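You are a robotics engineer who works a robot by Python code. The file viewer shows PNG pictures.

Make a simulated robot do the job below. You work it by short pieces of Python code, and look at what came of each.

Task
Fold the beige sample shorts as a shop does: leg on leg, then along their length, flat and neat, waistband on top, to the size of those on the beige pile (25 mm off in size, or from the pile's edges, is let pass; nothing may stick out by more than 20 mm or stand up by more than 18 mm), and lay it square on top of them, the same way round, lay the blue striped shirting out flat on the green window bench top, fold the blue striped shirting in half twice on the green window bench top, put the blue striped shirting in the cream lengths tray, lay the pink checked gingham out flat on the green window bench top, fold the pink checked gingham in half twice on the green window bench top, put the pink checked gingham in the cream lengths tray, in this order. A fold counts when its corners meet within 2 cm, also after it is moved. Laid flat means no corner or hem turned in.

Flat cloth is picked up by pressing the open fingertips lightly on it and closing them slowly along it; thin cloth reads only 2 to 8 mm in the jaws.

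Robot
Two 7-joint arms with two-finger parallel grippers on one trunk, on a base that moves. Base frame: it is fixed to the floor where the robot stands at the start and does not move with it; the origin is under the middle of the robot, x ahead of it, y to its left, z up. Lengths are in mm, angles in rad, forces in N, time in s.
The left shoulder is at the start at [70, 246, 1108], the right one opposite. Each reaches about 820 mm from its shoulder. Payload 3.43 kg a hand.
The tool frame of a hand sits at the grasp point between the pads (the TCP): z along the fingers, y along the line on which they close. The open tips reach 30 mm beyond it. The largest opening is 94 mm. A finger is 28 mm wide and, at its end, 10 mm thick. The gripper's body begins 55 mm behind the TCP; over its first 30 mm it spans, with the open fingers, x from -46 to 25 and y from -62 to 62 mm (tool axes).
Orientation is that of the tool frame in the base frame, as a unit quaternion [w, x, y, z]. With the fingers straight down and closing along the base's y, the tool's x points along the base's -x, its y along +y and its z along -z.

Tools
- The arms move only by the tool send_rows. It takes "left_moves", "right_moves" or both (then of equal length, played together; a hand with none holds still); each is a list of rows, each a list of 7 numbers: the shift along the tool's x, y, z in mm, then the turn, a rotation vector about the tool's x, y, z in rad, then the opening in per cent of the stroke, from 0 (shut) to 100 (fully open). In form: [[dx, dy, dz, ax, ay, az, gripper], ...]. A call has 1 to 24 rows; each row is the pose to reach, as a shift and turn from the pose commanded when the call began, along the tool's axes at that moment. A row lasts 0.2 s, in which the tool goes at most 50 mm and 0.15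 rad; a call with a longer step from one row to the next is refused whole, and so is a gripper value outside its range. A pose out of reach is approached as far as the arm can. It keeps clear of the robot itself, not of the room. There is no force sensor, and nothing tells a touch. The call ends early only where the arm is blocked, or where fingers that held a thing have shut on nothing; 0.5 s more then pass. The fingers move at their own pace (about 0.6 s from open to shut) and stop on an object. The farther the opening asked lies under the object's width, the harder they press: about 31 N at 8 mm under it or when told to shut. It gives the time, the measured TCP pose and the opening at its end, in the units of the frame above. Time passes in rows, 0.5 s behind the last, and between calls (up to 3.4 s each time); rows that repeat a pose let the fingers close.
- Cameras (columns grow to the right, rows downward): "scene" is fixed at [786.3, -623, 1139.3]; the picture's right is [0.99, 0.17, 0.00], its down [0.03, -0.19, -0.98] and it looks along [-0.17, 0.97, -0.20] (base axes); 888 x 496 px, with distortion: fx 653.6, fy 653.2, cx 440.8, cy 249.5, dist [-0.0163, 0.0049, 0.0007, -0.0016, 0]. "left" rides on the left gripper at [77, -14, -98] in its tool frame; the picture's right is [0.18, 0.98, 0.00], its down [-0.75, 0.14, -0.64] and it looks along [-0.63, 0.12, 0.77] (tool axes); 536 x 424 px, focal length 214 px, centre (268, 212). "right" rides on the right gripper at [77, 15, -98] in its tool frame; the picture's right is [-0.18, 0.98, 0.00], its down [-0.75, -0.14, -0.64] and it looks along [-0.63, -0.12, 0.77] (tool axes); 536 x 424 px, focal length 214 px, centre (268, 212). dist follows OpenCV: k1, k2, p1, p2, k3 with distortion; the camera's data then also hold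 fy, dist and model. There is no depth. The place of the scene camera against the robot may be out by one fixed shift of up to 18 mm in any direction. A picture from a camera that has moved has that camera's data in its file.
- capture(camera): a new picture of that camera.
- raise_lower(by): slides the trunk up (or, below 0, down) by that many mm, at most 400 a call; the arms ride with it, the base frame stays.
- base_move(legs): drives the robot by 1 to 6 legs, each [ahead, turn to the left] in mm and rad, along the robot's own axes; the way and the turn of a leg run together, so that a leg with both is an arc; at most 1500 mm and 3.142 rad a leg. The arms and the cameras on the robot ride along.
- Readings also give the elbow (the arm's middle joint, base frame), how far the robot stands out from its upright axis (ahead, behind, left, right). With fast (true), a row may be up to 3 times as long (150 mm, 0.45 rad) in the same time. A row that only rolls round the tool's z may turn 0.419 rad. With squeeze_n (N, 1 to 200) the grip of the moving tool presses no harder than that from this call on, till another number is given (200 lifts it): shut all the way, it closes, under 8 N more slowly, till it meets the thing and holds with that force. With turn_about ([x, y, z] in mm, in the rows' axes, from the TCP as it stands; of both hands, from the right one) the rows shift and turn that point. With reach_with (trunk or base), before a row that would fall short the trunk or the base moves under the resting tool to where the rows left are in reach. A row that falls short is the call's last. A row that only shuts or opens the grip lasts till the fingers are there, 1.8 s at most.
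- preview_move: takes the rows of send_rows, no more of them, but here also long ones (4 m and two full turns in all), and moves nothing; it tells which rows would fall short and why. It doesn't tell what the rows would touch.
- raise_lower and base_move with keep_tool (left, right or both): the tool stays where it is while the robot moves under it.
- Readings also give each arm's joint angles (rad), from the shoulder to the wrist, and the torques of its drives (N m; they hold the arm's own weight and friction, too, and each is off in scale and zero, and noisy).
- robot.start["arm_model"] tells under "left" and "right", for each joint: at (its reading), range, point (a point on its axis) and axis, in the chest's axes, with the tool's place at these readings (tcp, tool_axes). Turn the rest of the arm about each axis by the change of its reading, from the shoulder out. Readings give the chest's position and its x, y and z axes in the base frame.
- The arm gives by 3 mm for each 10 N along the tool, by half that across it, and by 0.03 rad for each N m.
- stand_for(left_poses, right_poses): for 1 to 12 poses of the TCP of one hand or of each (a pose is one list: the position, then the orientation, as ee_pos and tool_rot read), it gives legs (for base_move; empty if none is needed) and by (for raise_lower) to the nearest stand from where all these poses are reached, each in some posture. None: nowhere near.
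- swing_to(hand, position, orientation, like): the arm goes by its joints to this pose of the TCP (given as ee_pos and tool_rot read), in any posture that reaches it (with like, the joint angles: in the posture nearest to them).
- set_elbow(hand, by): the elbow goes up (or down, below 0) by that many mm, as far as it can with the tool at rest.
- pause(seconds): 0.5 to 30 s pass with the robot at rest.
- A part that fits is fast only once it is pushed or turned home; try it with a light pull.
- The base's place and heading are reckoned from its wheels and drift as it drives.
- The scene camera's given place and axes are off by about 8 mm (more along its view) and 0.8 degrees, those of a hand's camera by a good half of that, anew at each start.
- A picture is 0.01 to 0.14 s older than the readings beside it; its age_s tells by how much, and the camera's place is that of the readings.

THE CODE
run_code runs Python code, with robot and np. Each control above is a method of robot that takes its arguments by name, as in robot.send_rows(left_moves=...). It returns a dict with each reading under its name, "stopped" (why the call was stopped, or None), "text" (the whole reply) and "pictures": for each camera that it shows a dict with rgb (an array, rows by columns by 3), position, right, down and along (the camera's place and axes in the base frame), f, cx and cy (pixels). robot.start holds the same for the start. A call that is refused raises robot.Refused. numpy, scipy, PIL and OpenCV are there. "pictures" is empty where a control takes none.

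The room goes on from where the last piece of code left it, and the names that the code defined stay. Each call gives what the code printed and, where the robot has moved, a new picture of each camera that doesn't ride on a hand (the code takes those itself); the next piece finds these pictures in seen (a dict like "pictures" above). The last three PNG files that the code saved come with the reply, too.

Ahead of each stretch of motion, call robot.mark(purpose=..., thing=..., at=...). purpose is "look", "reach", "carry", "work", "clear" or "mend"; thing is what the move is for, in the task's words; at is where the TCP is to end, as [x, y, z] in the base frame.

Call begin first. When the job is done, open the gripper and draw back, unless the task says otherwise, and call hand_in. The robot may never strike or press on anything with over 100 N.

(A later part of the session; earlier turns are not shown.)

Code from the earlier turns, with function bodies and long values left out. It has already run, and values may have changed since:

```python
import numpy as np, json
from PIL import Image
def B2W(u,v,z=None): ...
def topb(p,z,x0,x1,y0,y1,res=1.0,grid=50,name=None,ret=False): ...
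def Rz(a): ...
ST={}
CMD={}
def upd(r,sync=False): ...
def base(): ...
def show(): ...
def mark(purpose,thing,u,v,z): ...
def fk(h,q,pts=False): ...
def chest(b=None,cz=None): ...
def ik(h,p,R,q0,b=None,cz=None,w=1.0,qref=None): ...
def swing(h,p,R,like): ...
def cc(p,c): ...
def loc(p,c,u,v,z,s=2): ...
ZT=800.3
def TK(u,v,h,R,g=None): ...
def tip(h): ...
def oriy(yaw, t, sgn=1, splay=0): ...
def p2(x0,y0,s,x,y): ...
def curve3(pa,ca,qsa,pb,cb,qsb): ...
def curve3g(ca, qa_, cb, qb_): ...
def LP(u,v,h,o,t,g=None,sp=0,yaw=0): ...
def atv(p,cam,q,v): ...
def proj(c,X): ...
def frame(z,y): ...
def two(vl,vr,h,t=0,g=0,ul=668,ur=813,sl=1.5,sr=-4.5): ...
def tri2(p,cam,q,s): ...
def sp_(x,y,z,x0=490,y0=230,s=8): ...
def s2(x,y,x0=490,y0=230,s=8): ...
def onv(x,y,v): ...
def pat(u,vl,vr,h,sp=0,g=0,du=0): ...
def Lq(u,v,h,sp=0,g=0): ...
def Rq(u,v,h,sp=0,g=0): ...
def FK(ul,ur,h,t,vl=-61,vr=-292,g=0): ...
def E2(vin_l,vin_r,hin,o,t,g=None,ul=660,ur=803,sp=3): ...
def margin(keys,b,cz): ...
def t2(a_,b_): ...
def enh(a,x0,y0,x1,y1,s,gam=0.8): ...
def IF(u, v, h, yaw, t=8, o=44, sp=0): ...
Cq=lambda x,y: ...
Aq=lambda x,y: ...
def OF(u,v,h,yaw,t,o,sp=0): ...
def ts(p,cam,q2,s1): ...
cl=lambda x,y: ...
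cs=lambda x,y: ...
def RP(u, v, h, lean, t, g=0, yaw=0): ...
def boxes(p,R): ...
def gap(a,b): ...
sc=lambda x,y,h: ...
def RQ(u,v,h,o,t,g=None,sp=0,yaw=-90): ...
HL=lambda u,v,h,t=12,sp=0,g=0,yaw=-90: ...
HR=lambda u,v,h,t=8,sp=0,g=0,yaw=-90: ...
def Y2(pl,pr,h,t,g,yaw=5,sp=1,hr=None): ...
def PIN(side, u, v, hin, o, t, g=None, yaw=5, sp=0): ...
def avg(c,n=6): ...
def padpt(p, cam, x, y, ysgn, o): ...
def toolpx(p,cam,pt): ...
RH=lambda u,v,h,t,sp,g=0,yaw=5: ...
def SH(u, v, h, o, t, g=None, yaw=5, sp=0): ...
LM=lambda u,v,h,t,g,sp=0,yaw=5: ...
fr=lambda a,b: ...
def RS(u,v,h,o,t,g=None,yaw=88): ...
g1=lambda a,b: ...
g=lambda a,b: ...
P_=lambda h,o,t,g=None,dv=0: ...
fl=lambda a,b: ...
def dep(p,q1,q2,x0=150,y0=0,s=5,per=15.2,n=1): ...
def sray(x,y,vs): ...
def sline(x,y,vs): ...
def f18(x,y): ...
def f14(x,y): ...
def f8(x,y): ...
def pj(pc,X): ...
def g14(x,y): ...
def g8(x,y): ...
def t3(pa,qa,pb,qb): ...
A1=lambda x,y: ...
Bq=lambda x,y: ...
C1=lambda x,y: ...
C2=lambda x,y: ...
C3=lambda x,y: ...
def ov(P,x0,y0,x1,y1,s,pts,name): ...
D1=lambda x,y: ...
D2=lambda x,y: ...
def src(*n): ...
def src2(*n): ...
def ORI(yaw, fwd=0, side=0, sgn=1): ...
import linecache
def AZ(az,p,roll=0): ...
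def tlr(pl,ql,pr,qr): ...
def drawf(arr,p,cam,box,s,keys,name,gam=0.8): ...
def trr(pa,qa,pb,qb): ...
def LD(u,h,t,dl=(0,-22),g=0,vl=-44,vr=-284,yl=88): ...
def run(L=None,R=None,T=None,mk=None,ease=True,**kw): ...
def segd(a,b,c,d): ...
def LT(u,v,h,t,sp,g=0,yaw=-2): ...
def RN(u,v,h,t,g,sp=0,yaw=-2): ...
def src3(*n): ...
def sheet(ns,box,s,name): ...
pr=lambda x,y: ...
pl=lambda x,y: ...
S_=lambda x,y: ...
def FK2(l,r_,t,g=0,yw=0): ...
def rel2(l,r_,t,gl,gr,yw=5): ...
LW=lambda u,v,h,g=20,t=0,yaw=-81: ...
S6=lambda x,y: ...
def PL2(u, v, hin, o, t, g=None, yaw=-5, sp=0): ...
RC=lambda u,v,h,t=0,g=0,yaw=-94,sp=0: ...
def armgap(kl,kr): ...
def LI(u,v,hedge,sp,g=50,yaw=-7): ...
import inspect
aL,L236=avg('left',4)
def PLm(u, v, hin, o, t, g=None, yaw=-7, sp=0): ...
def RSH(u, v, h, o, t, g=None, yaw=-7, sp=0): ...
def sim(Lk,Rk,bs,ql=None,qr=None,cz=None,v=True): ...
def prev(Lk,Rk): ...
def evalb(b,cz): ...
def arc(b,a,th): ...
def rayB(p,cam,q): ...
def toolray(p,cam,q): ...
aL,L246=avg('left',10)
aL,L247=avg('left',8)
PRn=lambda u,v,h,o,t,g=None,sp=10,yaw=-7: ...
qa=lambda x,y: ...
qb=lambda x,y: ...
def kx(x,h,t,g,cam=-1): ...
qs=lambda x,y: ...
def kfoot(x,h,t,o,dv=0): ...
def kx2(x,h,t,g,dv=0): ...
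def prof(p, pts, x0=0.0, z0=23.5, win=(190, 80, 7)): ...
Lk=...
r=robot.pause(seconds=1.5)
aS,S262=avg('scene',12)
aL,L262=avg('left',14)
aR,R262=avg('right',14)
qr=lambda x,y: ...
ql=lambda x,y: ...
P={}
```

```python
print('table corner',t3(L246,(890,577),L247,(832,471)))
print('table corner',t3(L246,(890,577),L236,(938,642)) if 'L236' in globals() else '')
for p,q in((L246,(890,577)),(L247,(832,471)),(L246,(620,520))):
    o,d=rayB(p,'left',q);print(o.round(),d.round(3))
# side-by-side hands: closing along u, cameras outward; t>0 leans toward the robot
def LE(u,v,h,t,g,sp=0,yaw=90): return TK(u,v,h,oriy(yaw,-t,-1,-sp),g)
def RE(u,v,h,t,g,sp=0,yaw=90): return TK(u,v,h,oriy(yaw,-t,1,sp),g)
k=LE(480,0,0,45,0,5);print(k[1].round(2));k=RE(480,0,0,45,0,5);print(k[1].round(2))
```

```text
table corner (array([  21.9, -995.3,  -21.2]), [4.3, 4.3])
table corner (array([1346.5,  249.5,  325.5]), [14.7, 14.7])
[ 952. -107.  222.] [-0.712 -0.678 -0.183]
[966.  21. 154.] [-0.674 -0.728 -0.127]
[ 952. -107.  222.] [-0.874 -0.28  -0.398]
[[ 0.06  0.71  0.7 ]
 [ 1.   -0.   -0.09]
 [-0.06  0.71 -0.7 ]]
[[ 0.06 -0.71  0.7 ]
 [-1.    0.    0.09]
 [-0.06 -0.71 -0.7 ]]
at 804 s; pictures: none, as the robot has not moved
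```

```python
qL0=np.array([2.0,0.6,0.8,2.0,-0.9,-1.0,-0.3]);qR0=np.array([2.0,0.6,0.8,2.0,-0.9,-1.0,0.3])
b0=base()
for a in(-190,-230):
  for cz in(1102,1170):
    b=arc(b0,a,0);print('----',b.round(),cz)
    Lk=[LE(510,-45,5,0,30),LE(470,-40,10,35,40),LE(470,-40,5,45,0),LE(520,-40,150,10,0)]
    Rk=[RE(510,-180,5,0,30),RE(470,-190,10,35,40),RE(470,-190,5,45,0),RE(520,-190,150,10,0)]
    sim(Lk,Rk,[b]*4,qL0,qR0,cz)
print('tray')
for b in([465,-73,24],[440,-80,22]):
    Lk=[LE(1130,335,190,8,0),LE(1130,335,130,8,0),LE(1040,335,35,28,0)];Rk=[RE(1130,185,190,8,0),RE(1130,185,130,8,0),RE(1040,185,18,28,0)]
    sim(Lk,Rk,[np.array(b,float)]*3,qL0,qR0,1102)
```

```text
---- [ 124. -189.   12.] 1102
b [ 124. -189.   12.] gap 39 arm 135 L [ 2.08  0.32  0.84  1.98 -0.97 -1.07 -0.13] 0 R [ 2.1   0.39  0.84  2.11 -1.05 -1.07  0.38] 0
b [ 124. -189.   12.] gap 54 arm 150 L [ 1.97  0.45  0.83  2.48 -2.06 -1.38  0.9 ] 6 R [ 2.16  0.04  0.86  2.45 -1.64 -1.45  1.53] 0
b [ 124. -189.   12.] gap 54 arm 150 L [ 1.95  0.28  0.72  2.48 -2.23 -1.56  1.24] 13 R [ 2.16 -0.18  0.83  2.44 -1.63 -1.61  1.81] 0
b [ 124. -189.   12.] gap 54 arm 150 L [ 1.99  0.63  1.37  2.1  -0.92 -1.66  0.16] 0 R [ 2.11  0.66  1.29  2.22 -0.86 -1.67  0.64] 0
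---- [ 124. -189.   12.] 1170
b [ 124. -189.   12.] gap 39 arm 135 L [ 1.93  0.26  0.78  1.9  -1.15 -0.96 -0.1 ] 0 R [ 1.93  0.33  0.77  2.03 -1.26 -0.97  0.43] 0
b [ 124. -189.   12.] gap 54 arm 150 L [ 1.68  0.48  0.8   2.37 -2.28 -1.47  0.92] 0 R [ 1.89 -0.01  0.74  2.33 -1.82 -1.55  1.63] 0
b [ 124. -189.   12.] gap 54 arm 150 L [ 1.56  0.47  0.75  2.37 -2.48 -1.68  1.09] 0 R [ 1.85 -0.19  0.69  2.29 -1.77 -1.76  1.89] 0
b [ 124. -189.   12.] gap 54 arm 150 L [ 1.74  0.64  1.4   2.12 -1.16 -1.66  0.21] 0 R [ 1.92  0.66  1.24  2.25 -1.11 -1.61  0.69] 0
---- [  85. -197.   12.] 1102
b [  85. -197.   12.] gap 39 arm 135 L [ 2.03  0.31  0.85  1.83 -0.91 -1.12 -0.24] 0 R [ 2.06  0.39  0.85  1.97 -0.99 -1.11  0.27] 0
b [  85. -197.   12.] gap 54 arm 150 L [ 1.88  0.58  0.9   2.4  -2.06 -1.36  0.7 ] 0 R [ 2.1   0.15  0.84  2.37 -1.68 -1.45  1.37] 0
b [  85. -197.   12.] gap 54 arm 150 L [ 1.78  0.57  0.85  2.44 -2.31 -1.53  0.9 ] 0 R [ 2.09 -0.03  0.79  2.37 -1.71 -1.62  1.65] 0
b [  85. -197.   12.] gap 54 arm 150 L [ 1.9   0.61  1.43  1.96 -0.94 -1.72  0.09] 0 R [ 2.06  0.64  1.29  2.09 -0.88 -1.69  0.55] 0
---- [  85. -197.   12.] 1170
b [  85. -197.   12.] gap 39 arm 135 L [ 1.88  0.25  0.8   1.76 -1.06 -1.   -0.23] 0 R [ 1.9   0.32  0.79  1.89 -1.16 -0.99  0.29] 0
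b [  85. -197.   12.] gap 54 arm 150 L [ 1.66  0.54  0.86  2.28 -2.28 -1.37  0.75] 0 R [ 1.86  0.11  0.75  2.25 -1.86 -1.51  1.46] 0
b [  85. -197.   12.] gap 54 arm 150 L [ 1.55  0.54  0.82  2.29 -2.51 -1.53  0.92] 0 R [ 1.81 -0.04  0.7   2.23 -1.86 -1.73  1.72] 0
b [  85. -197.   12.] gap 54 arm 150 L [ 1.73  0.61  1.4   1.98 -1.15 -1.65  0.09] 0 R [ 1.88  0.64  1.26  2.11 -1.11 -1.62  0.58] 0
tray
b [465. -73.  24.] gap 54 arm 146 L [ 1.75 -0.09  1.37  0.19 -0.77 -1.76 -1.17] 59 R [ 1.79 -0.25  1.12  0.19 -0.55 -1.87 -0.14] 30
b [465. -73.  24.] gap 54 arm 146 L [ 1.66 -0.09  1.36  0.19 -0.83 -1.66 -1.21] 53 R [ 1.7  -0.26  1.03  0.19 -0.55 -1.75 -0.19] 24
b [465. -73.  24.] gap 54 arm 150 L [ 1.61  0.55  1.29  1.28 -1.37 -1.02 -0.92] 0 R [ 1.89 -0.15  0.78  1.15 -1.1  -1.17  0.43] 0
b [440. -80.  22.] gap 54 arm 146 L [ 1.74 -0.05  1.41  0.19 -0.84 -1.72 -1.18] 73 R [ 1.78 -0.27  1.14  0.19 -0.61 -1.79 -0.19] 57
b [440. -80.  22.] gap 54 arm 146 L [ 1.65 -0.05  1.39  0.19 -0.88 -1.62 -1.23] 68 R [ 1.7  -0.28  1.02  0.19 -0.58 -1.68 -0.24] 51
b [440. -80.  22.] gap 54 arm 142 L [ 1.46 -0.05  1.33  0.06 -0.83 -1.28 -1.54] 64 R [ 1.81 -0.24  0.75  0.93 -1.01 -1.17  0.28] 0
at 804 s; pictures: none, as the robot has not moved
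```

```python
O0=np.array([691.,43.]);A0=-10.
def PK(side,O,A,e,d,h,g,sp=0,t=0):
    a=np.radians(A);eh=np.array([np.cos(a),np.sin(a)]);dh=np.array([np.sin(a),-np.cos(a)]);p=O+e*eh+d*dh
    return (LE if side=='L' else RE)(p[0],p[1],h,t,g,sp,A)
eL,dL,eR,dR=160,52,22,55
def pair(O,A,h,g=30,spl=3,spr=3): return PK('L',O,A,eL,dL,h,g,spl),PK('R',O,A,eR,dR,h,g,spr)
cen=lambda O,A:O+Rz(A)[:2,:2]@np.array([91,-53.5])
def OA(c,A): return np.array(c)-Rz(A)[:2,:2]@np.array([91,-53.5])
c0=cen(O0,A0);print(c0)
h0=pair(O0,A0,32)
Lk=[TK(735,20,62,oriy(20,-14,-1,-2),24),h0[0]];Rk=[RN(640,-105,50,0,10,3,-8),h0[1]]
for f in(0,.25,.5,.75,1):
    A=A0+100*f;c=c0+f*(np.array([745,-85])-c0);a,b=pair(OA(c,A),A,5);Lk.append(a);Rk.append(b)
ql,qr,o=sim(Lk,Rk,[base()]*len(Lk))
r=prev(Lk,Rk)
```

```text
[771.32732802 -25.48919895]
b [ 310. -148.   12.] gap 57 arm 184 L [ 2.64 -0.37  0.15  1.95 -2.56  0.82 -0.4 ] 0 R [ 1.9   0.43  1.21  2.21 -1.07 -1.48  2.5 ] 0
b [ 310. -148.   12.] gap 52 arm 92 L [ 2.35 -0.37  0.17  1.56 -2.83  0.81 -0.6 ] 84 R [ 1.78  0.17  1.24  1.74 -1.02 -1.51  2.36] 0
b [ 310. -148.   12.] gap 52 arm 96 L [ 2.28 -0.37  0.16  1.53 -2.83  0.76 -0.59] 83 R [ 1.72  0.15  1.21  1.73 -1.09 -1.47  2.36] 0
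b [ 310. -148.   12.] gap 52 arm 119 L [ 2.28 -0.37  0.14  1.54 -2.83  0.78 -0.17] 69 R [ 1.7   0.33  1.24  1.91 -1.18 -1.49  1.95] 0
b [ 310. -148.   12.] gap 52 arm 143 L [ 2.32 -0.37  0.15  1.61 -2.83  0.76  0.27] 53 R [ 1.65  0.51  1.27  2.02 -1.23 -1.51  1.48] 0
b [ 310. -148.   12.] gap 52 arm 159 L [ 2.39 -0.37  0.2   1.73 -2.83  0.69  0.74] 38 R [ 1.61  0.65  1.31  2.05 -1.23 -1.54  0.94] 0
b [ 310. -148.   12.] gap 52 arm 161 L [ 2.48 -0.37  0.28  1.86 -2.83  0.6   1.25] 28 R [ 1.55  0.73  1.36  2.01 -1.21 -1.58  0.41] 0
left hand would fall short: row 2, 3, 4, 5, 6, 7 (row 2: the arm would meet the robot's body; short by 107.0 mm and 0.489 rad; another posture of the arm reaches the last pose; with reach_with the robot looks for a place from which the rows are in reach)
right hand would fall short: row 2 (row 2: the arm would meet the other arm; short by 9.0 mm and 0.0 rad; another posture of the arm reaches the last pose; with reach_with the robot looks for a place from which the rows are in reach)
at 804 s; pictures: scene
```

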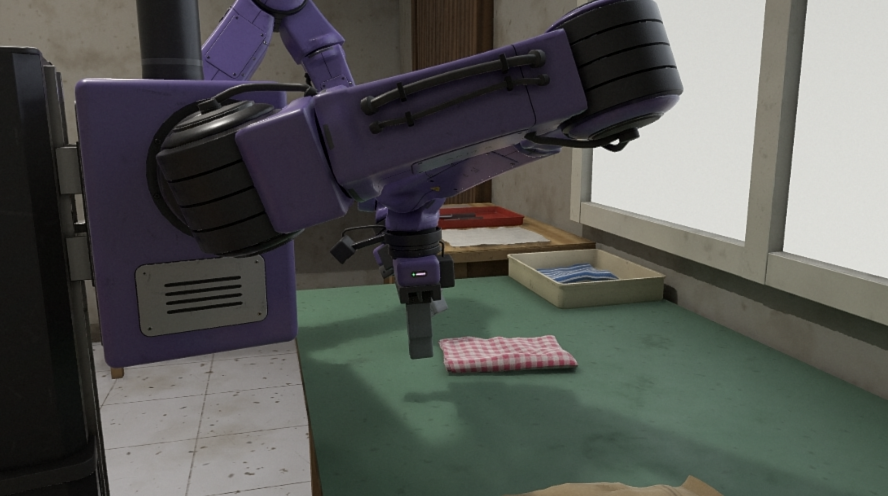

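```python
kt=PK('L',O0,A0,eL,dL,75,30,7)
qt,e,el=ik('left',*kt[:2],np.array([1.94,0.19,1.0,1.62,-0.67,-1.4,-1.91]));print(qt.round(2),e,el.round())
qn=np.array(ST['left_joint angles']);c,Rc=chest()
_,_,er=ik('right',*CMD['right'][:2],ST['right_joint angles']);wr=CMD['right'][0]-190*CMD['right'][1][:,2]
for f in np.linspace(0,1,9):
    X,Rt,Pj=fk('left',qn+f*(qt-qn),True);X=Rc@X+c;Rt=Rc@Rt;el=Rc@Pj[3]+c;wl=X-190*Rt[:,2]
    print(round(f,2),(X+30*Rt[:,2]-[0,0,ZT]).round(),'low',round(boxes(X,Rt)[:,2].min()-ZT),'gap',gap((X,Rt),CMD['right']),'arm',round(segd(el,wl,er,wr)))
h0=pair(O0,A0,32,30,7,6);Lk=[h0[0]];Rk=[h0[1]]
for f in(0,.25,.5,.75,1):
    A=A0+100*f;cc_=c0+f*(np.array([745,-85])-c0);a,b=pair(OA(cc_,A),A,5,30,7,6);Lk.append(a);Rk.append(b)
ql,qr,o=sim(Lk,Rk,[base()]*len(Lk),qt)
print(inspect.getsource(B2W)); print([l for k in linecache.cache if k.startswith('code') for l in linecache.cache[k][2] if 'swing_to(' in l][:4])
```

```text
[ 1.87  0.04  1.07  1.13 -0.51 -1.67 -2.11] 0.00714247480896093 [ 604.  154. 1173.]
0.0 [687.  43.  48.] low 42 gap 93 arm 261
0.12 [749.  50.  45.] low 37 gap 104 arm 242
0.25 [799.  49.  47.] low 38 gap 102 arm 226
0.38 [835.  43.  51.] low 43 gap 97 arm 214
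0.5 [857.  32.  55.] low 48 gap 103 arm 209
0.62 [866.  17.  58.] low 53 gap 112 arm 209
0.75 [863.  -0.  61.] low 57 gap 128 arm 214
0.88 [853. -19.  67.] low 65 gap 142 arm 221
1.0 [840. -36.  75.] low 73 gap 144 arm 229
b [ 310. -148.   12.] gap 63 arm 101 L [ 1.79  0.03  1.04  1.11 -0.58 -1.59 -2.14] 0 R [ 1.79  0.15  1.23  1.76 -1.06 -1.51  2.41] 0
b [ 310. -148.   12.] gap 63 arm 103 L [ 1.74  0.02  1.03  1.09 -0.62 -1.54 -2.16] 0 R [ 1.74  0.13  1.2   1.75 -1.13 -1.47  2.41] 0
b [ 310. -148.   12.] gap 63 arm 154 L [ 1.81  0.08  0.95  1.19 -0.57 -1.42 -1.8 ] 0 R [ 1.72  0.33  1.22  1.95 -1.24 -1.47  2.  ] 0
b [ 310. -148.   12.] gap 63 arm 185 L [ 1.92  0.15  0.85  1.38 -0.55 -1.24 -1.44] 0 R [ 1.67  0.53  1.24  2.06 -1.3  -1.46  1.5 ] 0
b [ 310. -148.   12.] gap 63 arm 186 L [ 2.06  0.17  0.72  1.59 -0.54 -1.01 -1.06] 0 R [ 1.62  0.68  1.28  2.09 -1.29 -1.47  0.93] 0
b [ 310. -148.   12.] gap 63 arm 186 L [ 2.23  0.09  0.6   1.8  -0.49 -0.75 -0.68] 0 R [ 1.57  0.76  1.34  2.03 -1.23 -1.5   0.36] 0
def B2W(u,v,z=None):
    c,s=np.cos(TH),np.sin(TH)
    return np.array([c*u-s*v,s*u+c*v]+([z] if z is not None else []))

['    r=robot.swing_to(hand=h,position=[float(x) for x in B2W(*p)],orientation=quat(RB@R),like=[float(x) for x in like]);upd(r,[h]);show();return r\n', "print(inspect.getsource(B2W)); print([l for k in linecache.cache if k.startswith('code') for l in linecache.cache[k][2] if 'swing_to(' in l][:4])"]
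at 804 s; pictures: none, as the robot has not moved
```

```python
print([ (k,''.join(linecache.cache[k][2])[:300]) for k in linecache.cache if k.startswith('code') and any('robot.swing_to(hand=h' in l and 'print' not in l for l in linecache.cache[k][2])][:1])
kt=LE(670,130,90,12,36,0,80)
qt,e,el=ik('left',*kt[:2],np.array([2.0,0.7,0.9,2.0,-1.1,-1.1,-0.3]));print(qt.round(2),e,el.round())
for f in np.linspace(0,1,7):
    X,Rt,Pj=fk('left',qn+f*(qt-qn),True);X=Rc@X+c;Rt=Rc@Rt;el=Rc@Pj[3]+c;wl=X-190*Rt[:,2]
    print(round(f,2),(X+30*Rt[:,2]-[0,0,ZT]).round(),'low',round(boxes(X,Rt)[:,2].min()-ZT),'gap',gap((X,Rt),CMD['right']),'arm',round(segd(el,wl,er,wr)))
eR,dR=72,52
Rk=[PK('R',O0,A0,eR,dR,32,35)]
for f in(0,.25,.5,.75,1):
    A=A0+100*f;cc_=c0+f*(np.array([768,-86])-c0);Rk.append(PK('R',OA(cc_,A),A,eR,dR,5,35))
ql,qr,o=sim([kt]*len(Rk),Rk,[base()]*len(Rk),qt)
```

```text
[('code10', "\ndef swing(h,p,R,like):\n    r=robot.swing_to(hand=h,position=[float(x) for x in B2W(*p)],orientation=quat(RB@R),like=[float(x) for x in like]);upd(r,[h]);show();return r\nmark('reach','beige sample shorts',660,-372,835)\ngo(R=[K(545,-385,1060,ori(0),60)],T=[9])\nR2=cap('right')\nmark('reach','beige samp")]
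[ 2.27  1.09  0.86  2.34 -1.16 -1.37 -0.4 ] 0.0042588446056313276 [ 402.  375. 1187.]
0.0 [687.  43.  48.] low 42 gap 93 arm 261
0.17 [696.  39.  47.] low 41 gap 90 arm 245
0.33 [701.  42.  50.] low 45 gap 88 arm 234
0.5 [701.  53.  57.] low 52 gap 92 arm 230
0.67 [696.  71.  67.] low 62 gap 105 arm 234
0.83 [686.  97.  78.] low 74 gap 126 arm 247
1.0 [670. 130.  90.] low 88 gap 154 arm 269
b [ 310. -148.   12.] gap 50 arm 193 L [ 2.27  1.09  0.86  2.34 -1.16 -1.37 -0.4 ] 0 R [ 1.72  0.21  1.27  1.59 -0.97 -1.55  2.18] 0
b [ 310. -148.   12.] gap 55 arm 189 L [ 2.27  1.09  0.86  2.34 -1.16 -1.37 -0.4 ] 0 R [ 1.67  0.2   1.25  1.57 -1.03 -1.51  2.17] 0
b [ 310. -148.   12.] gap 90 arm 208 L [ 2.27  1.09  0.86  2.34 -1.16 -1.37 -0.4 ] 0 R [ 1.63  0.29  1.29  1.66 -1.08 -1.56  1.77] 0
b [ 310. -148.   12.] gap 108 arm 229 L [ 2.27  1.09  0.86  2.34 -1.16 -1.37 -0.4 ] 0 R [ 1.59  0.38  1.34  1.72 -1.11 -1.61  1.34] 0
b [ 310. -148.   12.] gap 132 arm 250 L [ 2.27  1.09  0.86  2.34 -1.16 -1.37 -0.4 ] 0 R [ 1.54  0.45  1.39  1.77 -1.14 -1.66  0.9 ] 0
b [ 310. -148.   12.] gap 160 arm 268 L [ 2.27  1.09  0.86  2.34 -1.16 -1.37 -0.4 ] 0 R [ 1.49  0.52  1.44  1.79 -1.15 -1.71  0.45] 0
at 804 s; pictures: none, as the robot has not moved
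```

```python
kt=LE(675,105,80,12,18,0,80)
qt,e,el=ik('left',*kt[:2],qt)
mark('reach','pink checked gingham',*kt[0])
r=swing('left',kt[0],kt[1],qt);print(r['stopped'])
Rk=[RN(690,-75,48,0,20,1,-9),PK('R',O0,A0,eR,dR,22,35),PK('R',O0,A0,eR,dR,4.0,35)]
r=run(R=Rk,T=[3,3,3],mk='reach')
print(tip('left'),tip('right'))
aS,S263=avg('scene',4);aR,R263=avg('right',6);aL,L263=avg('left',6)
enh(aR,0,0,536,300,2).save('a.png');enh(aL,0,0,536,300,2).save('b.png')
```

```text
t 805.9 stopped None base [ 310.1 -148.3   12.3] chest z 1102.5
left [668.2 105.2 909.9] err [0. 0. 0.] rot err [0. 0. 0.] open 17.8 q [2.27, 0.94, 0.83, 2.32, -1.19, -1.25, -0.35] elbow [ 429.  357. 1209.]
right [ 621.2 -130.2  880.8] err [-2.2 -0.4  0.5] rot err [ 0.2 -0.1 -0.1] open 0.0 q [1.92, 0.51, 1.19, 2.32, -1.1, -1.48, 2.52] elbow [ 702. -432. 1183.]
None
rows 9 {'right': [35.532, 0.019]}
every row is in reach
rows 9 {'right': [35.532, 0.019]}
t 808.1 stopped None base [ 310.1 -148.3   12.3] chest z 1102.9
left [668.6 105.2 909.5] err [ 0.4  0.  -0.4] rot err [0. 0. 0.] open 17.8 q [2.27, 0.94, 0.83, 2.32, -1.19, -1.25, -0.35] elbow [ 430.  357. 1209.]
right [751.  -21.1 835.4] err [-1.9 -0.4  1.1] rot err [ 0.  -0.4 -0.1] open 35.1 q [1.69, 0.2, 1.23, 1.58, -1.03, -1.48, 2.17] elbow [ 717. -340. 1127.]
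[674.7 104.   79.9] [751.2 -21.1   5.1]
at 808 s; pictures: scene, a.png, b.png
```

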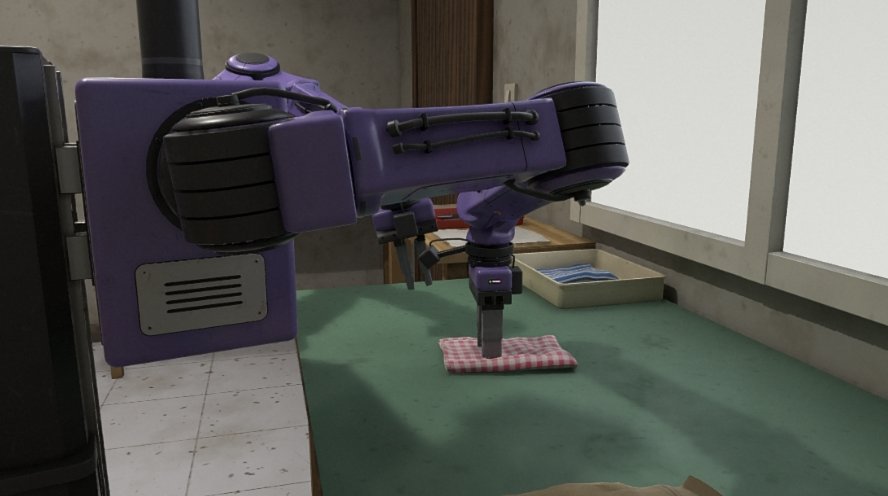

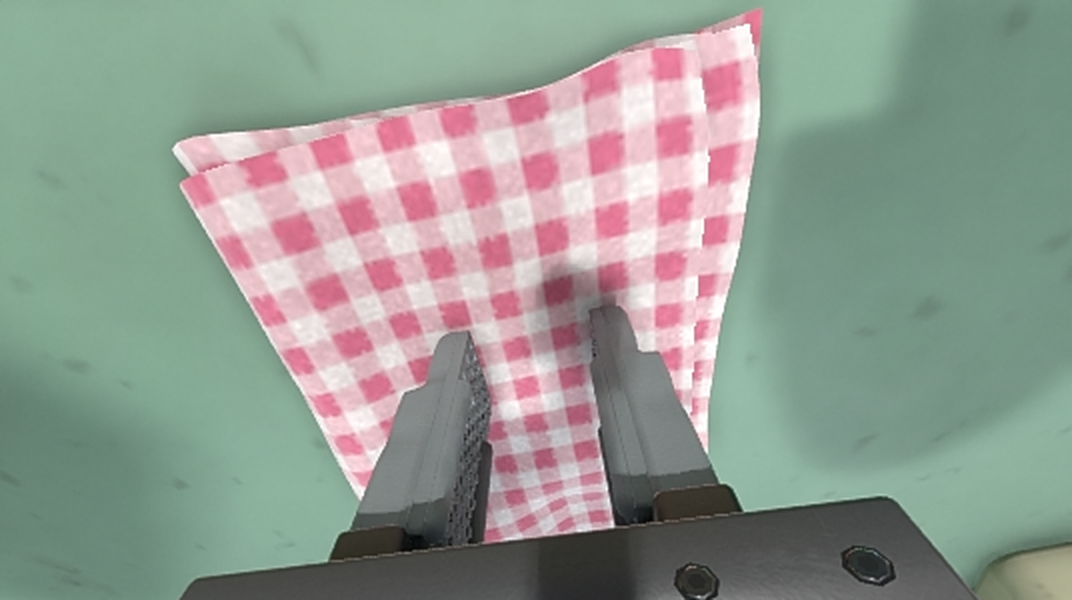

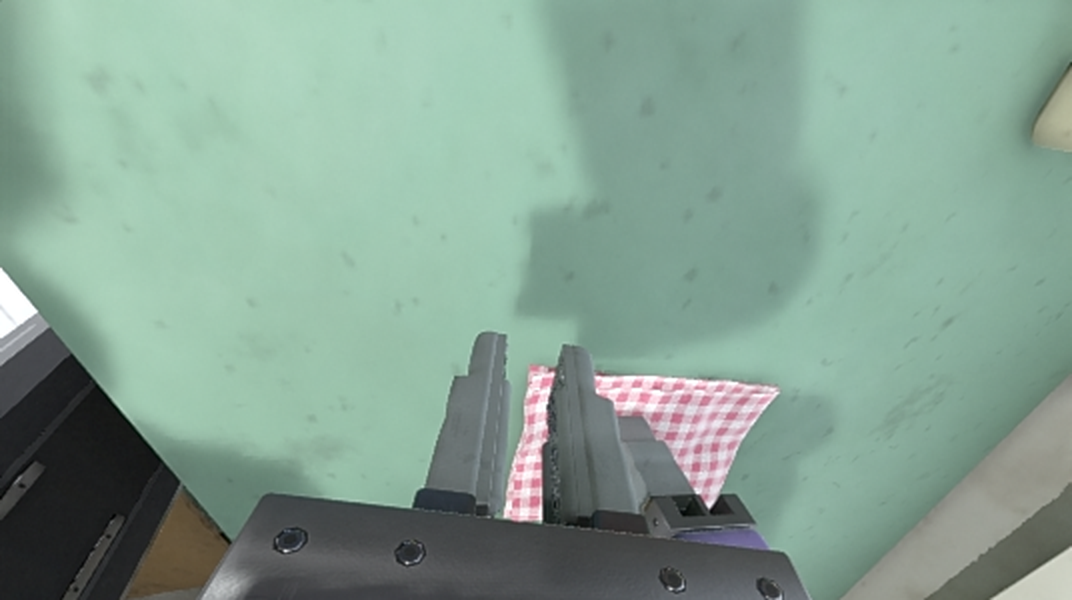

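```python
def dragk(f,h=3.0):
    A=A0+100*f;cc_=c0+f*(np.array([768,-86])-c0);return PK('R',OA(cc_,A),A,eR,dR,h,35)
r=run(R=[dragk(0),dragk(0.1),dragk(0.3)],T=[1,3,4],mk='carry',ease=False)
print(tip('right'))
aR,R264=avg('right',6);enh(aR,0,0,536,300,2).save('a.png')
```

```text
rows 8 {'right': [4.673, 0.087]}
every row is in reach
rows 8 {'right': [4.673, 0.087]}
t 810.2 stopped None base [ 310.1 -148.3   12.3] chest z 1102.8
left [668.7 105.1 909.6] err [ 0.5 -0.1 -0.3] rot err [0. 0. 0.] open 17.8 q [2.27, 0.94, 0.83, 2.32, -1.19, -1.25, -0.35] elbow [ 430.  357. 1209.]
right [750.3 -49.4 834.8] err [-1.7 -0.6  1.5] rot err [ 0.1 -0.2  0.1] open 35.1 q [1.63, 0.31, 1.29, 1.68, -1.09, -1.55, 1.68] elbow [ 719. -372. 1112.]
[750.4 -49.3   4.5]
at 810 s; pictures: scene, a.png
```

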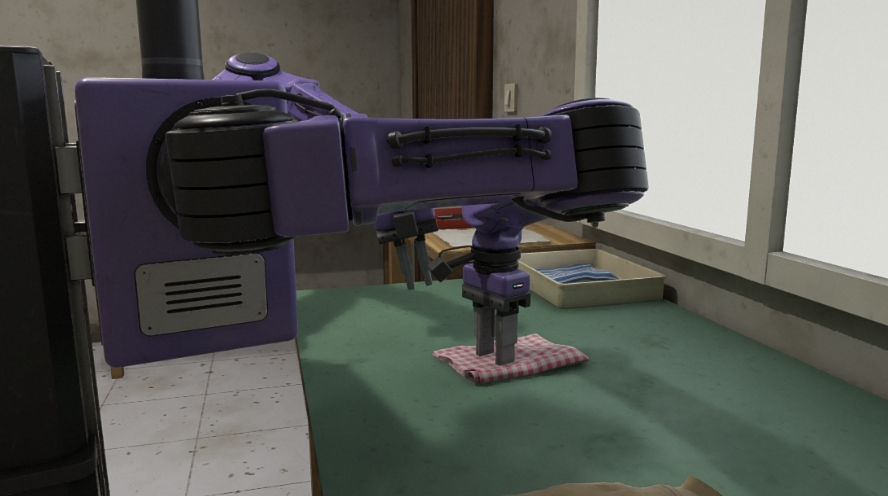

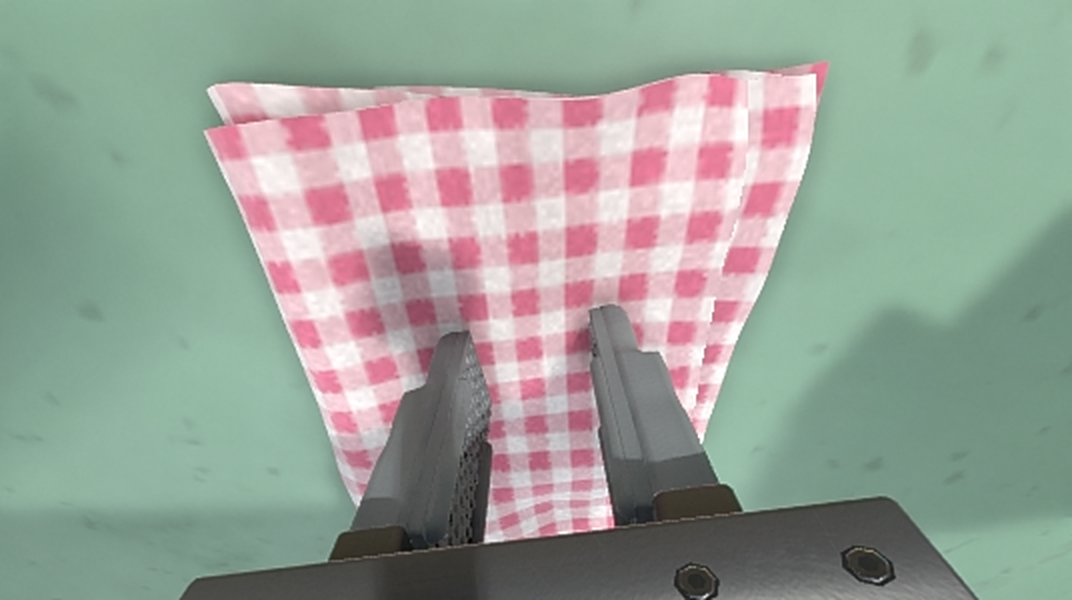

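```python
for p,pts in((R263,[('NL',(762,9),1),('FR',(748,24),5.5),('NR',(697,49),6.5),('ridge',(180,186),10)]),(R264,[('NL',(829,62),1),('FR',(815,73),5.5),('NR',(746,79),6.5),('ridge',(204,131),10)])):
    print([(nm,loc(p,'right',*q,ZT+z)[:2].tolist()) for nm,q,z in pts])
topb(cc(R264,'right'),ZT+6,640,900,-160,90,0.25,20,'a')
aL,L264=avg('left',6);topb(cc(L264,'left'),ZT+6,640,900,-160,90,0.25,20,'b')
```

```text
[('NL', [692.6, 49.7]), ('FR', [693.5, 45.3]), ('NR', [693.7, 35.0]), ('ridge', [675.9, -80.9])]
[('NL', [669.6, 0.8]), ('FR', [672.1, -3.3]), ('NR', [675.5, -17.5]), ('ridge', [703.4, -129.3])]
at 810 s; pictures: a.png, b.png
```

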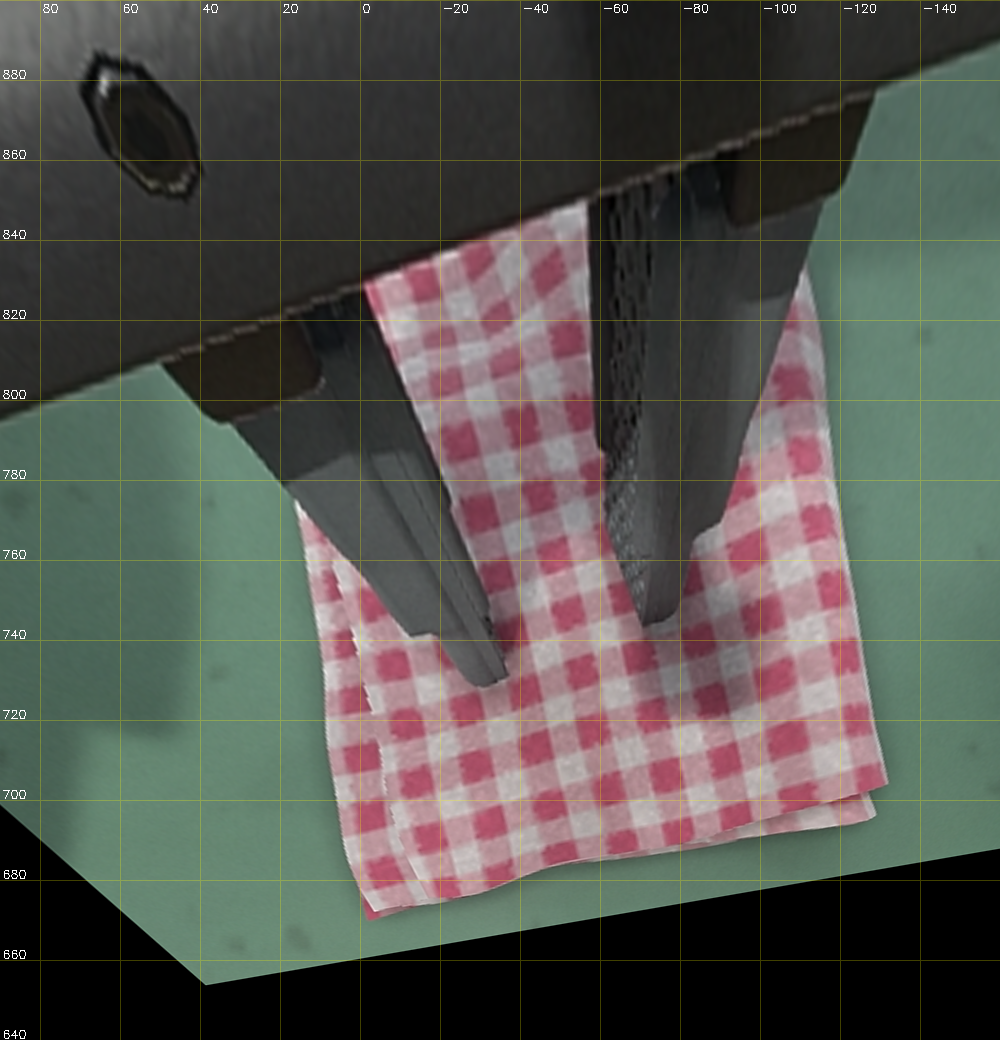

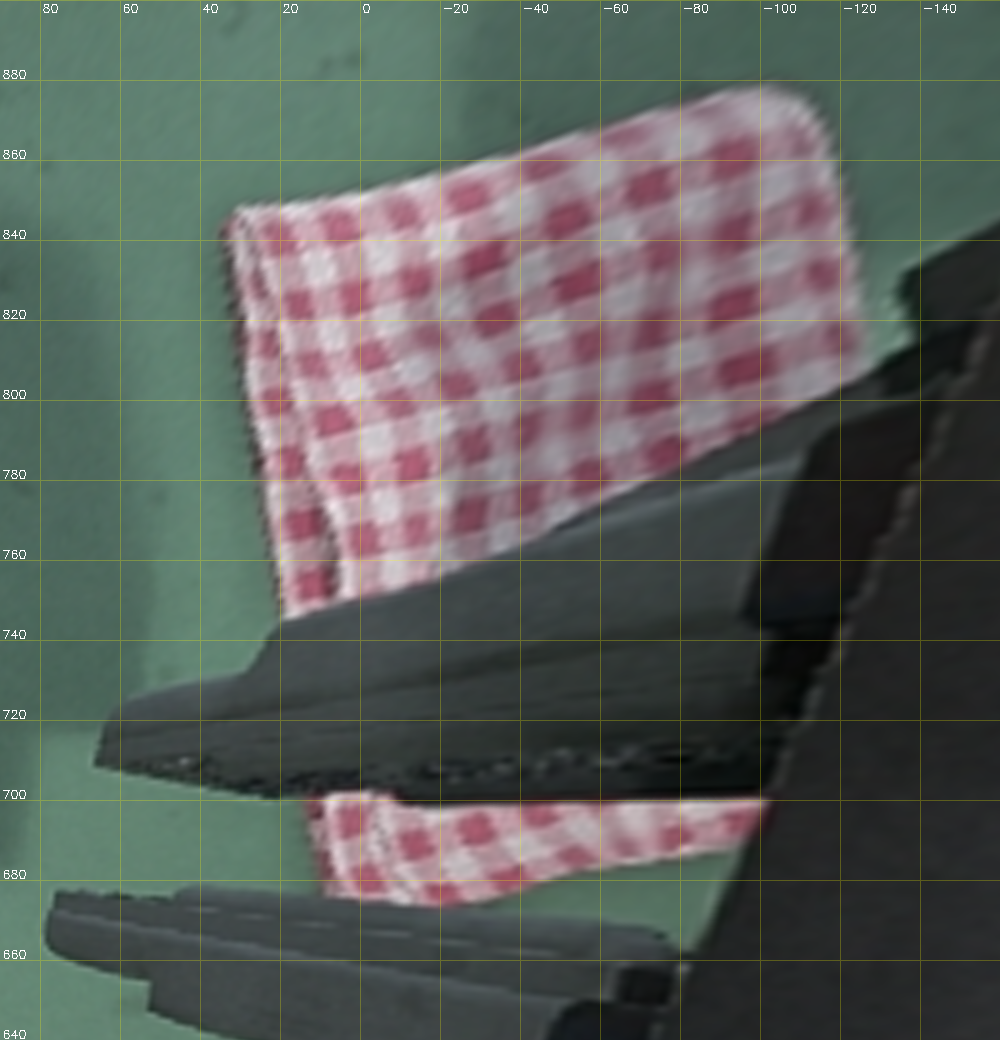

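```python
p0=np.array([752.0,-48.7]);p1=np.array([776.,-84.])
def dragk2(f,h=1.3): p=p0+f*(p1-p0);return RE(p[0],p[1],h,0,35,0,20+77.5*f)
r=run(R=[dragk2(0),dragk2(0),dragk2(0.12),dragk2(0.4)],T=[1,1,2,4],mk='carry',ease=False)
print(tip('right'))
aR,R265=avg('right',6);enh(aR,0,0,536,300,2).save('a.png')
```

```text
rows 8 {'right': [2.988, 0.095]}
every row is in reach
rows 8 {'right': [2.988, 0.095]}
t 812.2 stopped None base [ 310.1 -148.3   12.3] chest z 1101.7
left [668.4 105.1 909.7] err [ 0.3 -0.1 -0.2] rot err [0. 0. 0.] open 17.8 q [2.27, 0.94, 0.83, 2.32, -1.19, -1.25, -0.35] elbow [ 429.  357. 1208.]
right [759.1 -62.4 834.1] err [-2.5  0.5  2.5] rot err [ 0.2 -0.1 -0.2] open 35.1 q [1.58, 0.36, 1.35, 1.69, -1.11, -1.61, 1.13] elbow [ 720. -389. 1098.]
[759.1 -62.2   3.8]
at 812 s; pictures: scene, a.png
```

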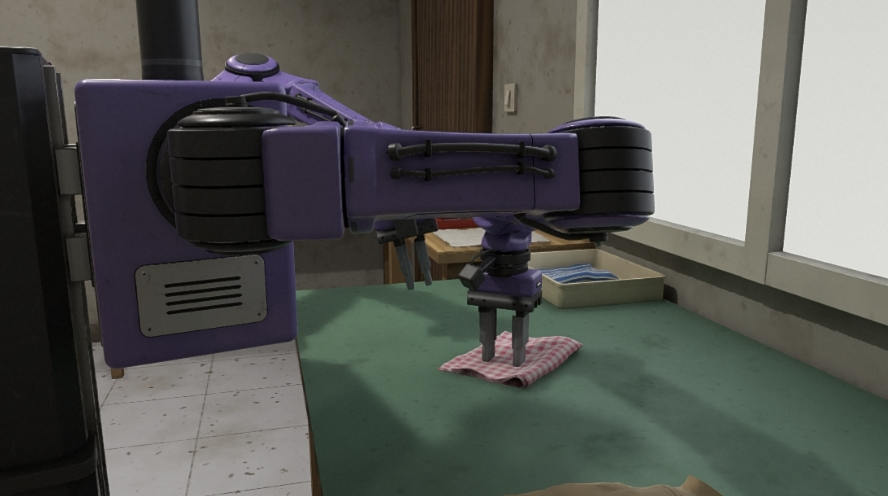

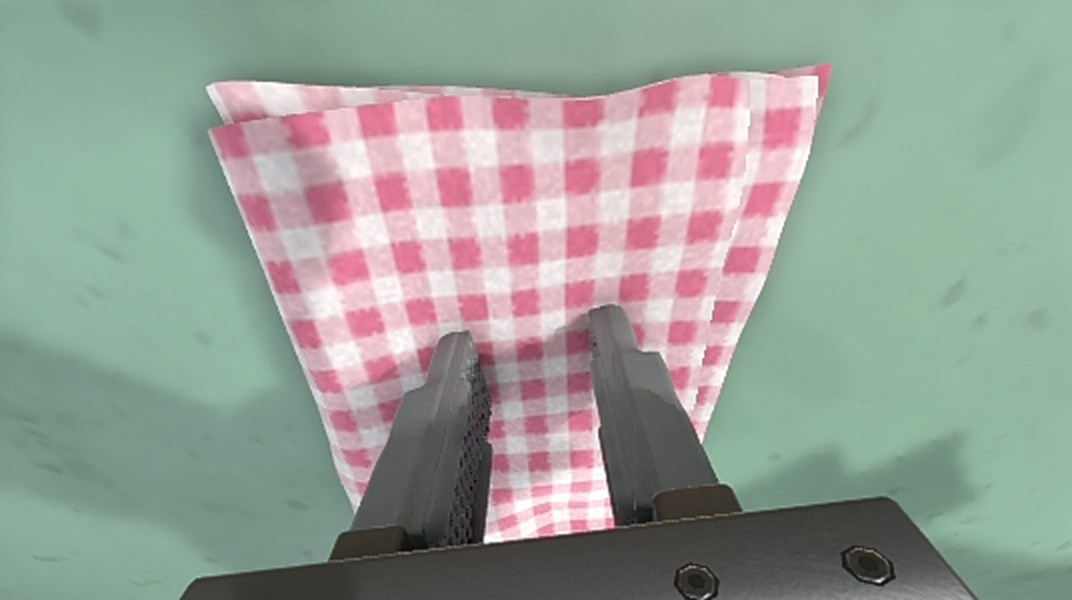

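```python
r=run(R=[dragk2(0.7),dragk2(1.0)],T=[4,4],mk='carry',ease=False)
print(tip('right'))
aR,R266=avg('right',4);aS,S266=avg('scene',2)
for nm,q,z in[('NL',(831,64),1)]: print(nm,loc(R266,'right',*q,ZT+z))
enh(aR,0,0,536,300,2).save('a.png')
def bmove(legs,**kw):
    b_0=base();old={h:list(CMD[h]) for h in CMD}
    r=robot.base_move(legs=legs,**kw);upd(r);b_1=base();Rr=Rz(b_1[2]-b_0[2])
    for h in old:
        p,R_,g=old[h];CMD[h]=[Rr@(p-[b_0[0],b_0[1],0])+[b_1[0],b_1[1],0],Rr@R_,g]
    print(r['stopped']);show();return r
NLu=loc(R266,'right',831,64,ZT+1)[0]
if NLu>705:
    mark('carry','pink checked gingham',551,-133,ZT+34)
    r=bmove([[-228,0]])
print(tip('left'),tip('right'))
aR,R267=avg('right',8);aL,L267=avg('left',8);aS,S267=avg('scene',6)
enh(aR,0,0,536,300,2).save('b.png');enh(aL,0,0,536,300,2).save('c.png')
```

```text
rows 8 {'right': [3.201, 0.101]}
every row is in reach
rows 8 {'right': [3.201, 0.101]}
t 814.3 stopped None base [ 310.1 -148.3   12.3] chest z 1102.6
left [668.3 105.1 909.6] err [ 0.2 -0.1 -0.3] rot err [0. 0. 0.] open 17.8 q [2.27, 0.94, 0.83, 2.32, -1.19, -1.25, -0.35] elbow [ 430.  357. 1210.]
right [774.  -83.8 834. ] err [-2.   0.2  2.4] rot err [ 0.3  0.  -0.1] open 34.8 q [1.48, 0.45, 1.45, 1.7, -1.15, -1.71, 0.3] elbow [ 716. -411. 1075.]
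[774.  -83.7   3.7]
NL [ 707.5 -150.3  801.3]
None
t 816.4 stopped None base [  85.5 -196.6   12.2] chest z 1102.6
left [448.1  55.4 909.9] err [ 4.4 -1.1 -0. ] rot err [ 0.1 -0.1 -0. ] open 17.8 q [2.27, 0.94, 0.83, 2.32, -1.19, -1.25, -0.35] elbow [ 210.  308. 1210.]
right [ 553.9 -134.1  834.1] err [ 2.5 -1.3  2.5] rot err [ 0.2 -0.1 -0.2] open 35.1 q [1.48, 0.45, 1.45, 1.7, -1.15, -1.71, 0.3] elbow [ 495. -461. 1075.]
[454.3  54.3  80.3] [ 553.9 -134.     3.8]
at 816 s; pictures: scene, a.png, b.png, c.png
```

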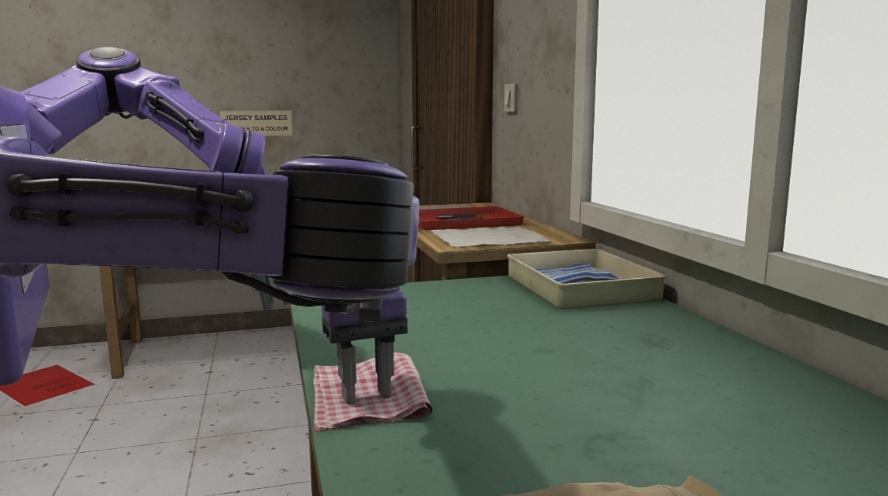

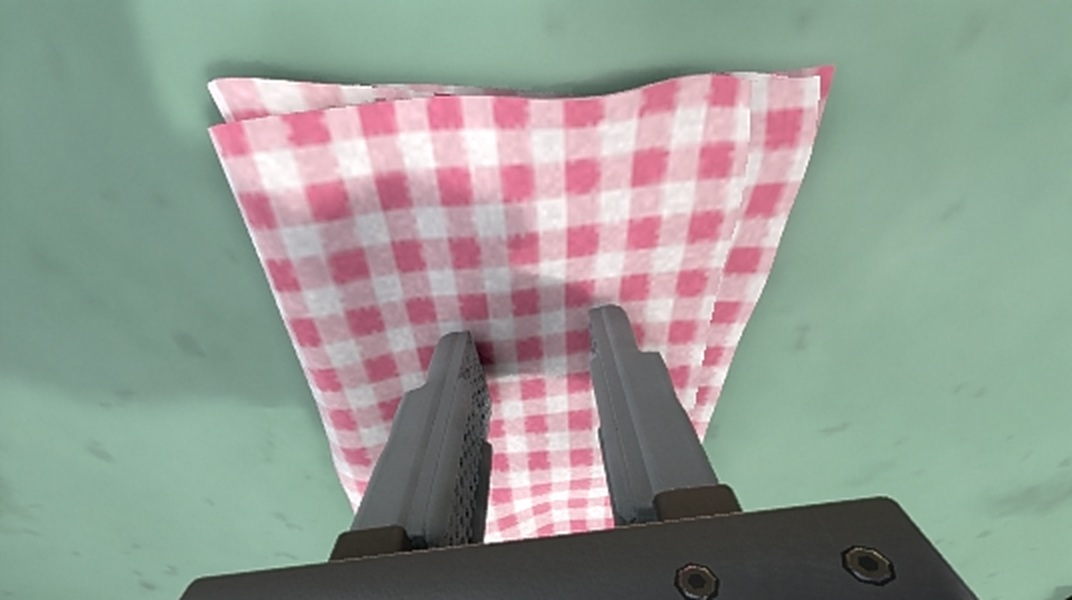

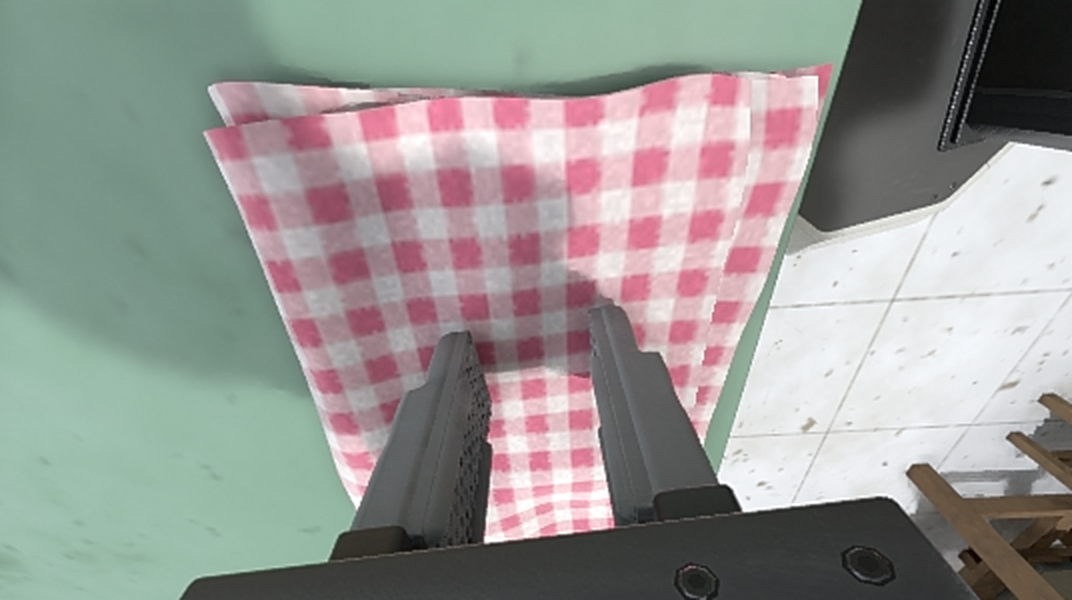

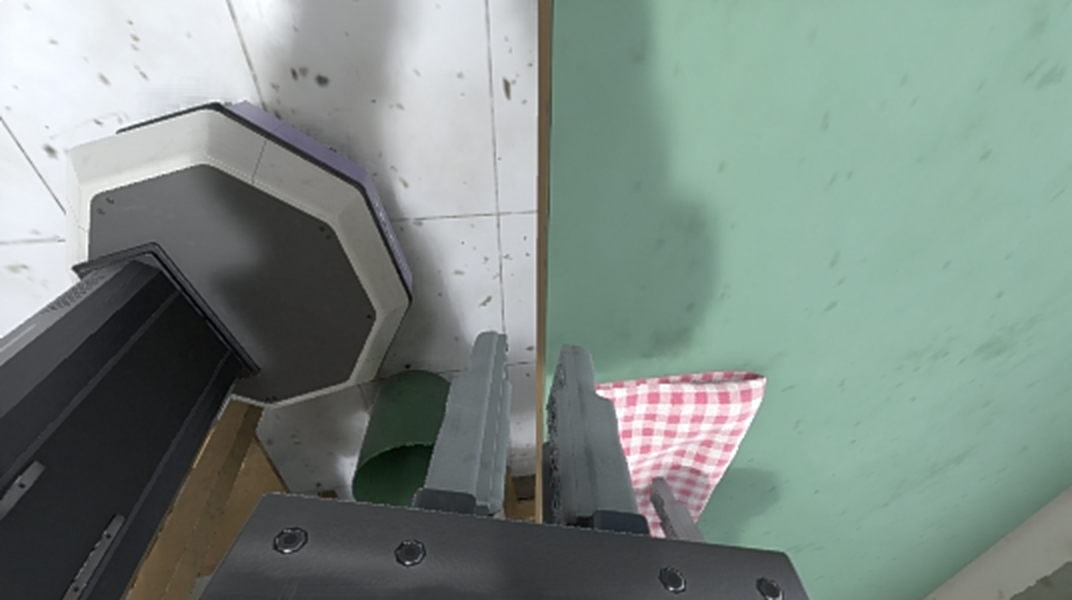

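```python
r=robot.preview_move(right_moves=[[0,0,0,0,0,0,37.]]);print({k:r.get(k) for k in('robot x, y, heading','right_ee_pos')})
print('edge R',[loc(R267,'right',*q,ZT)[:2].tolist() for q in((861,2),(800,218),(720,478))])
print('edge L',[loc(L267,'left',*q,ZT)[:2].tolist() for q in((553,5),(548,330))])
print([(nm,loc(R267,'right',*q,ZT+z)[:2].tolist()) for nm,q,z in[('NL',(832,65),1),('FR',(817,76),5.5),('NR',(750,80),6.5),('ridge',(204,132),10)]])
topb(cc(R267,'right'),ZT+4,440,660,-230,0,0.22,10,'a');enh(aS,295,335,455,445,7).save('b.png')
```

```text
{'robot x, y, heading': None, 'right_ee_pos': None}
edge R [[484.3, -210.1], [482.9, -169.5], [482.0, -70.0]]
edge L [[479.1, 151.7], [481.2, 22.7]]
[('NL', [486.9, -200.5]), ('FR', [491.8, -199.0]), ('NR', [506.0, -199.2]), ('ridge', [621.5, -197.0])]
at 816 s; pictures: scene, a.png, b.png
```

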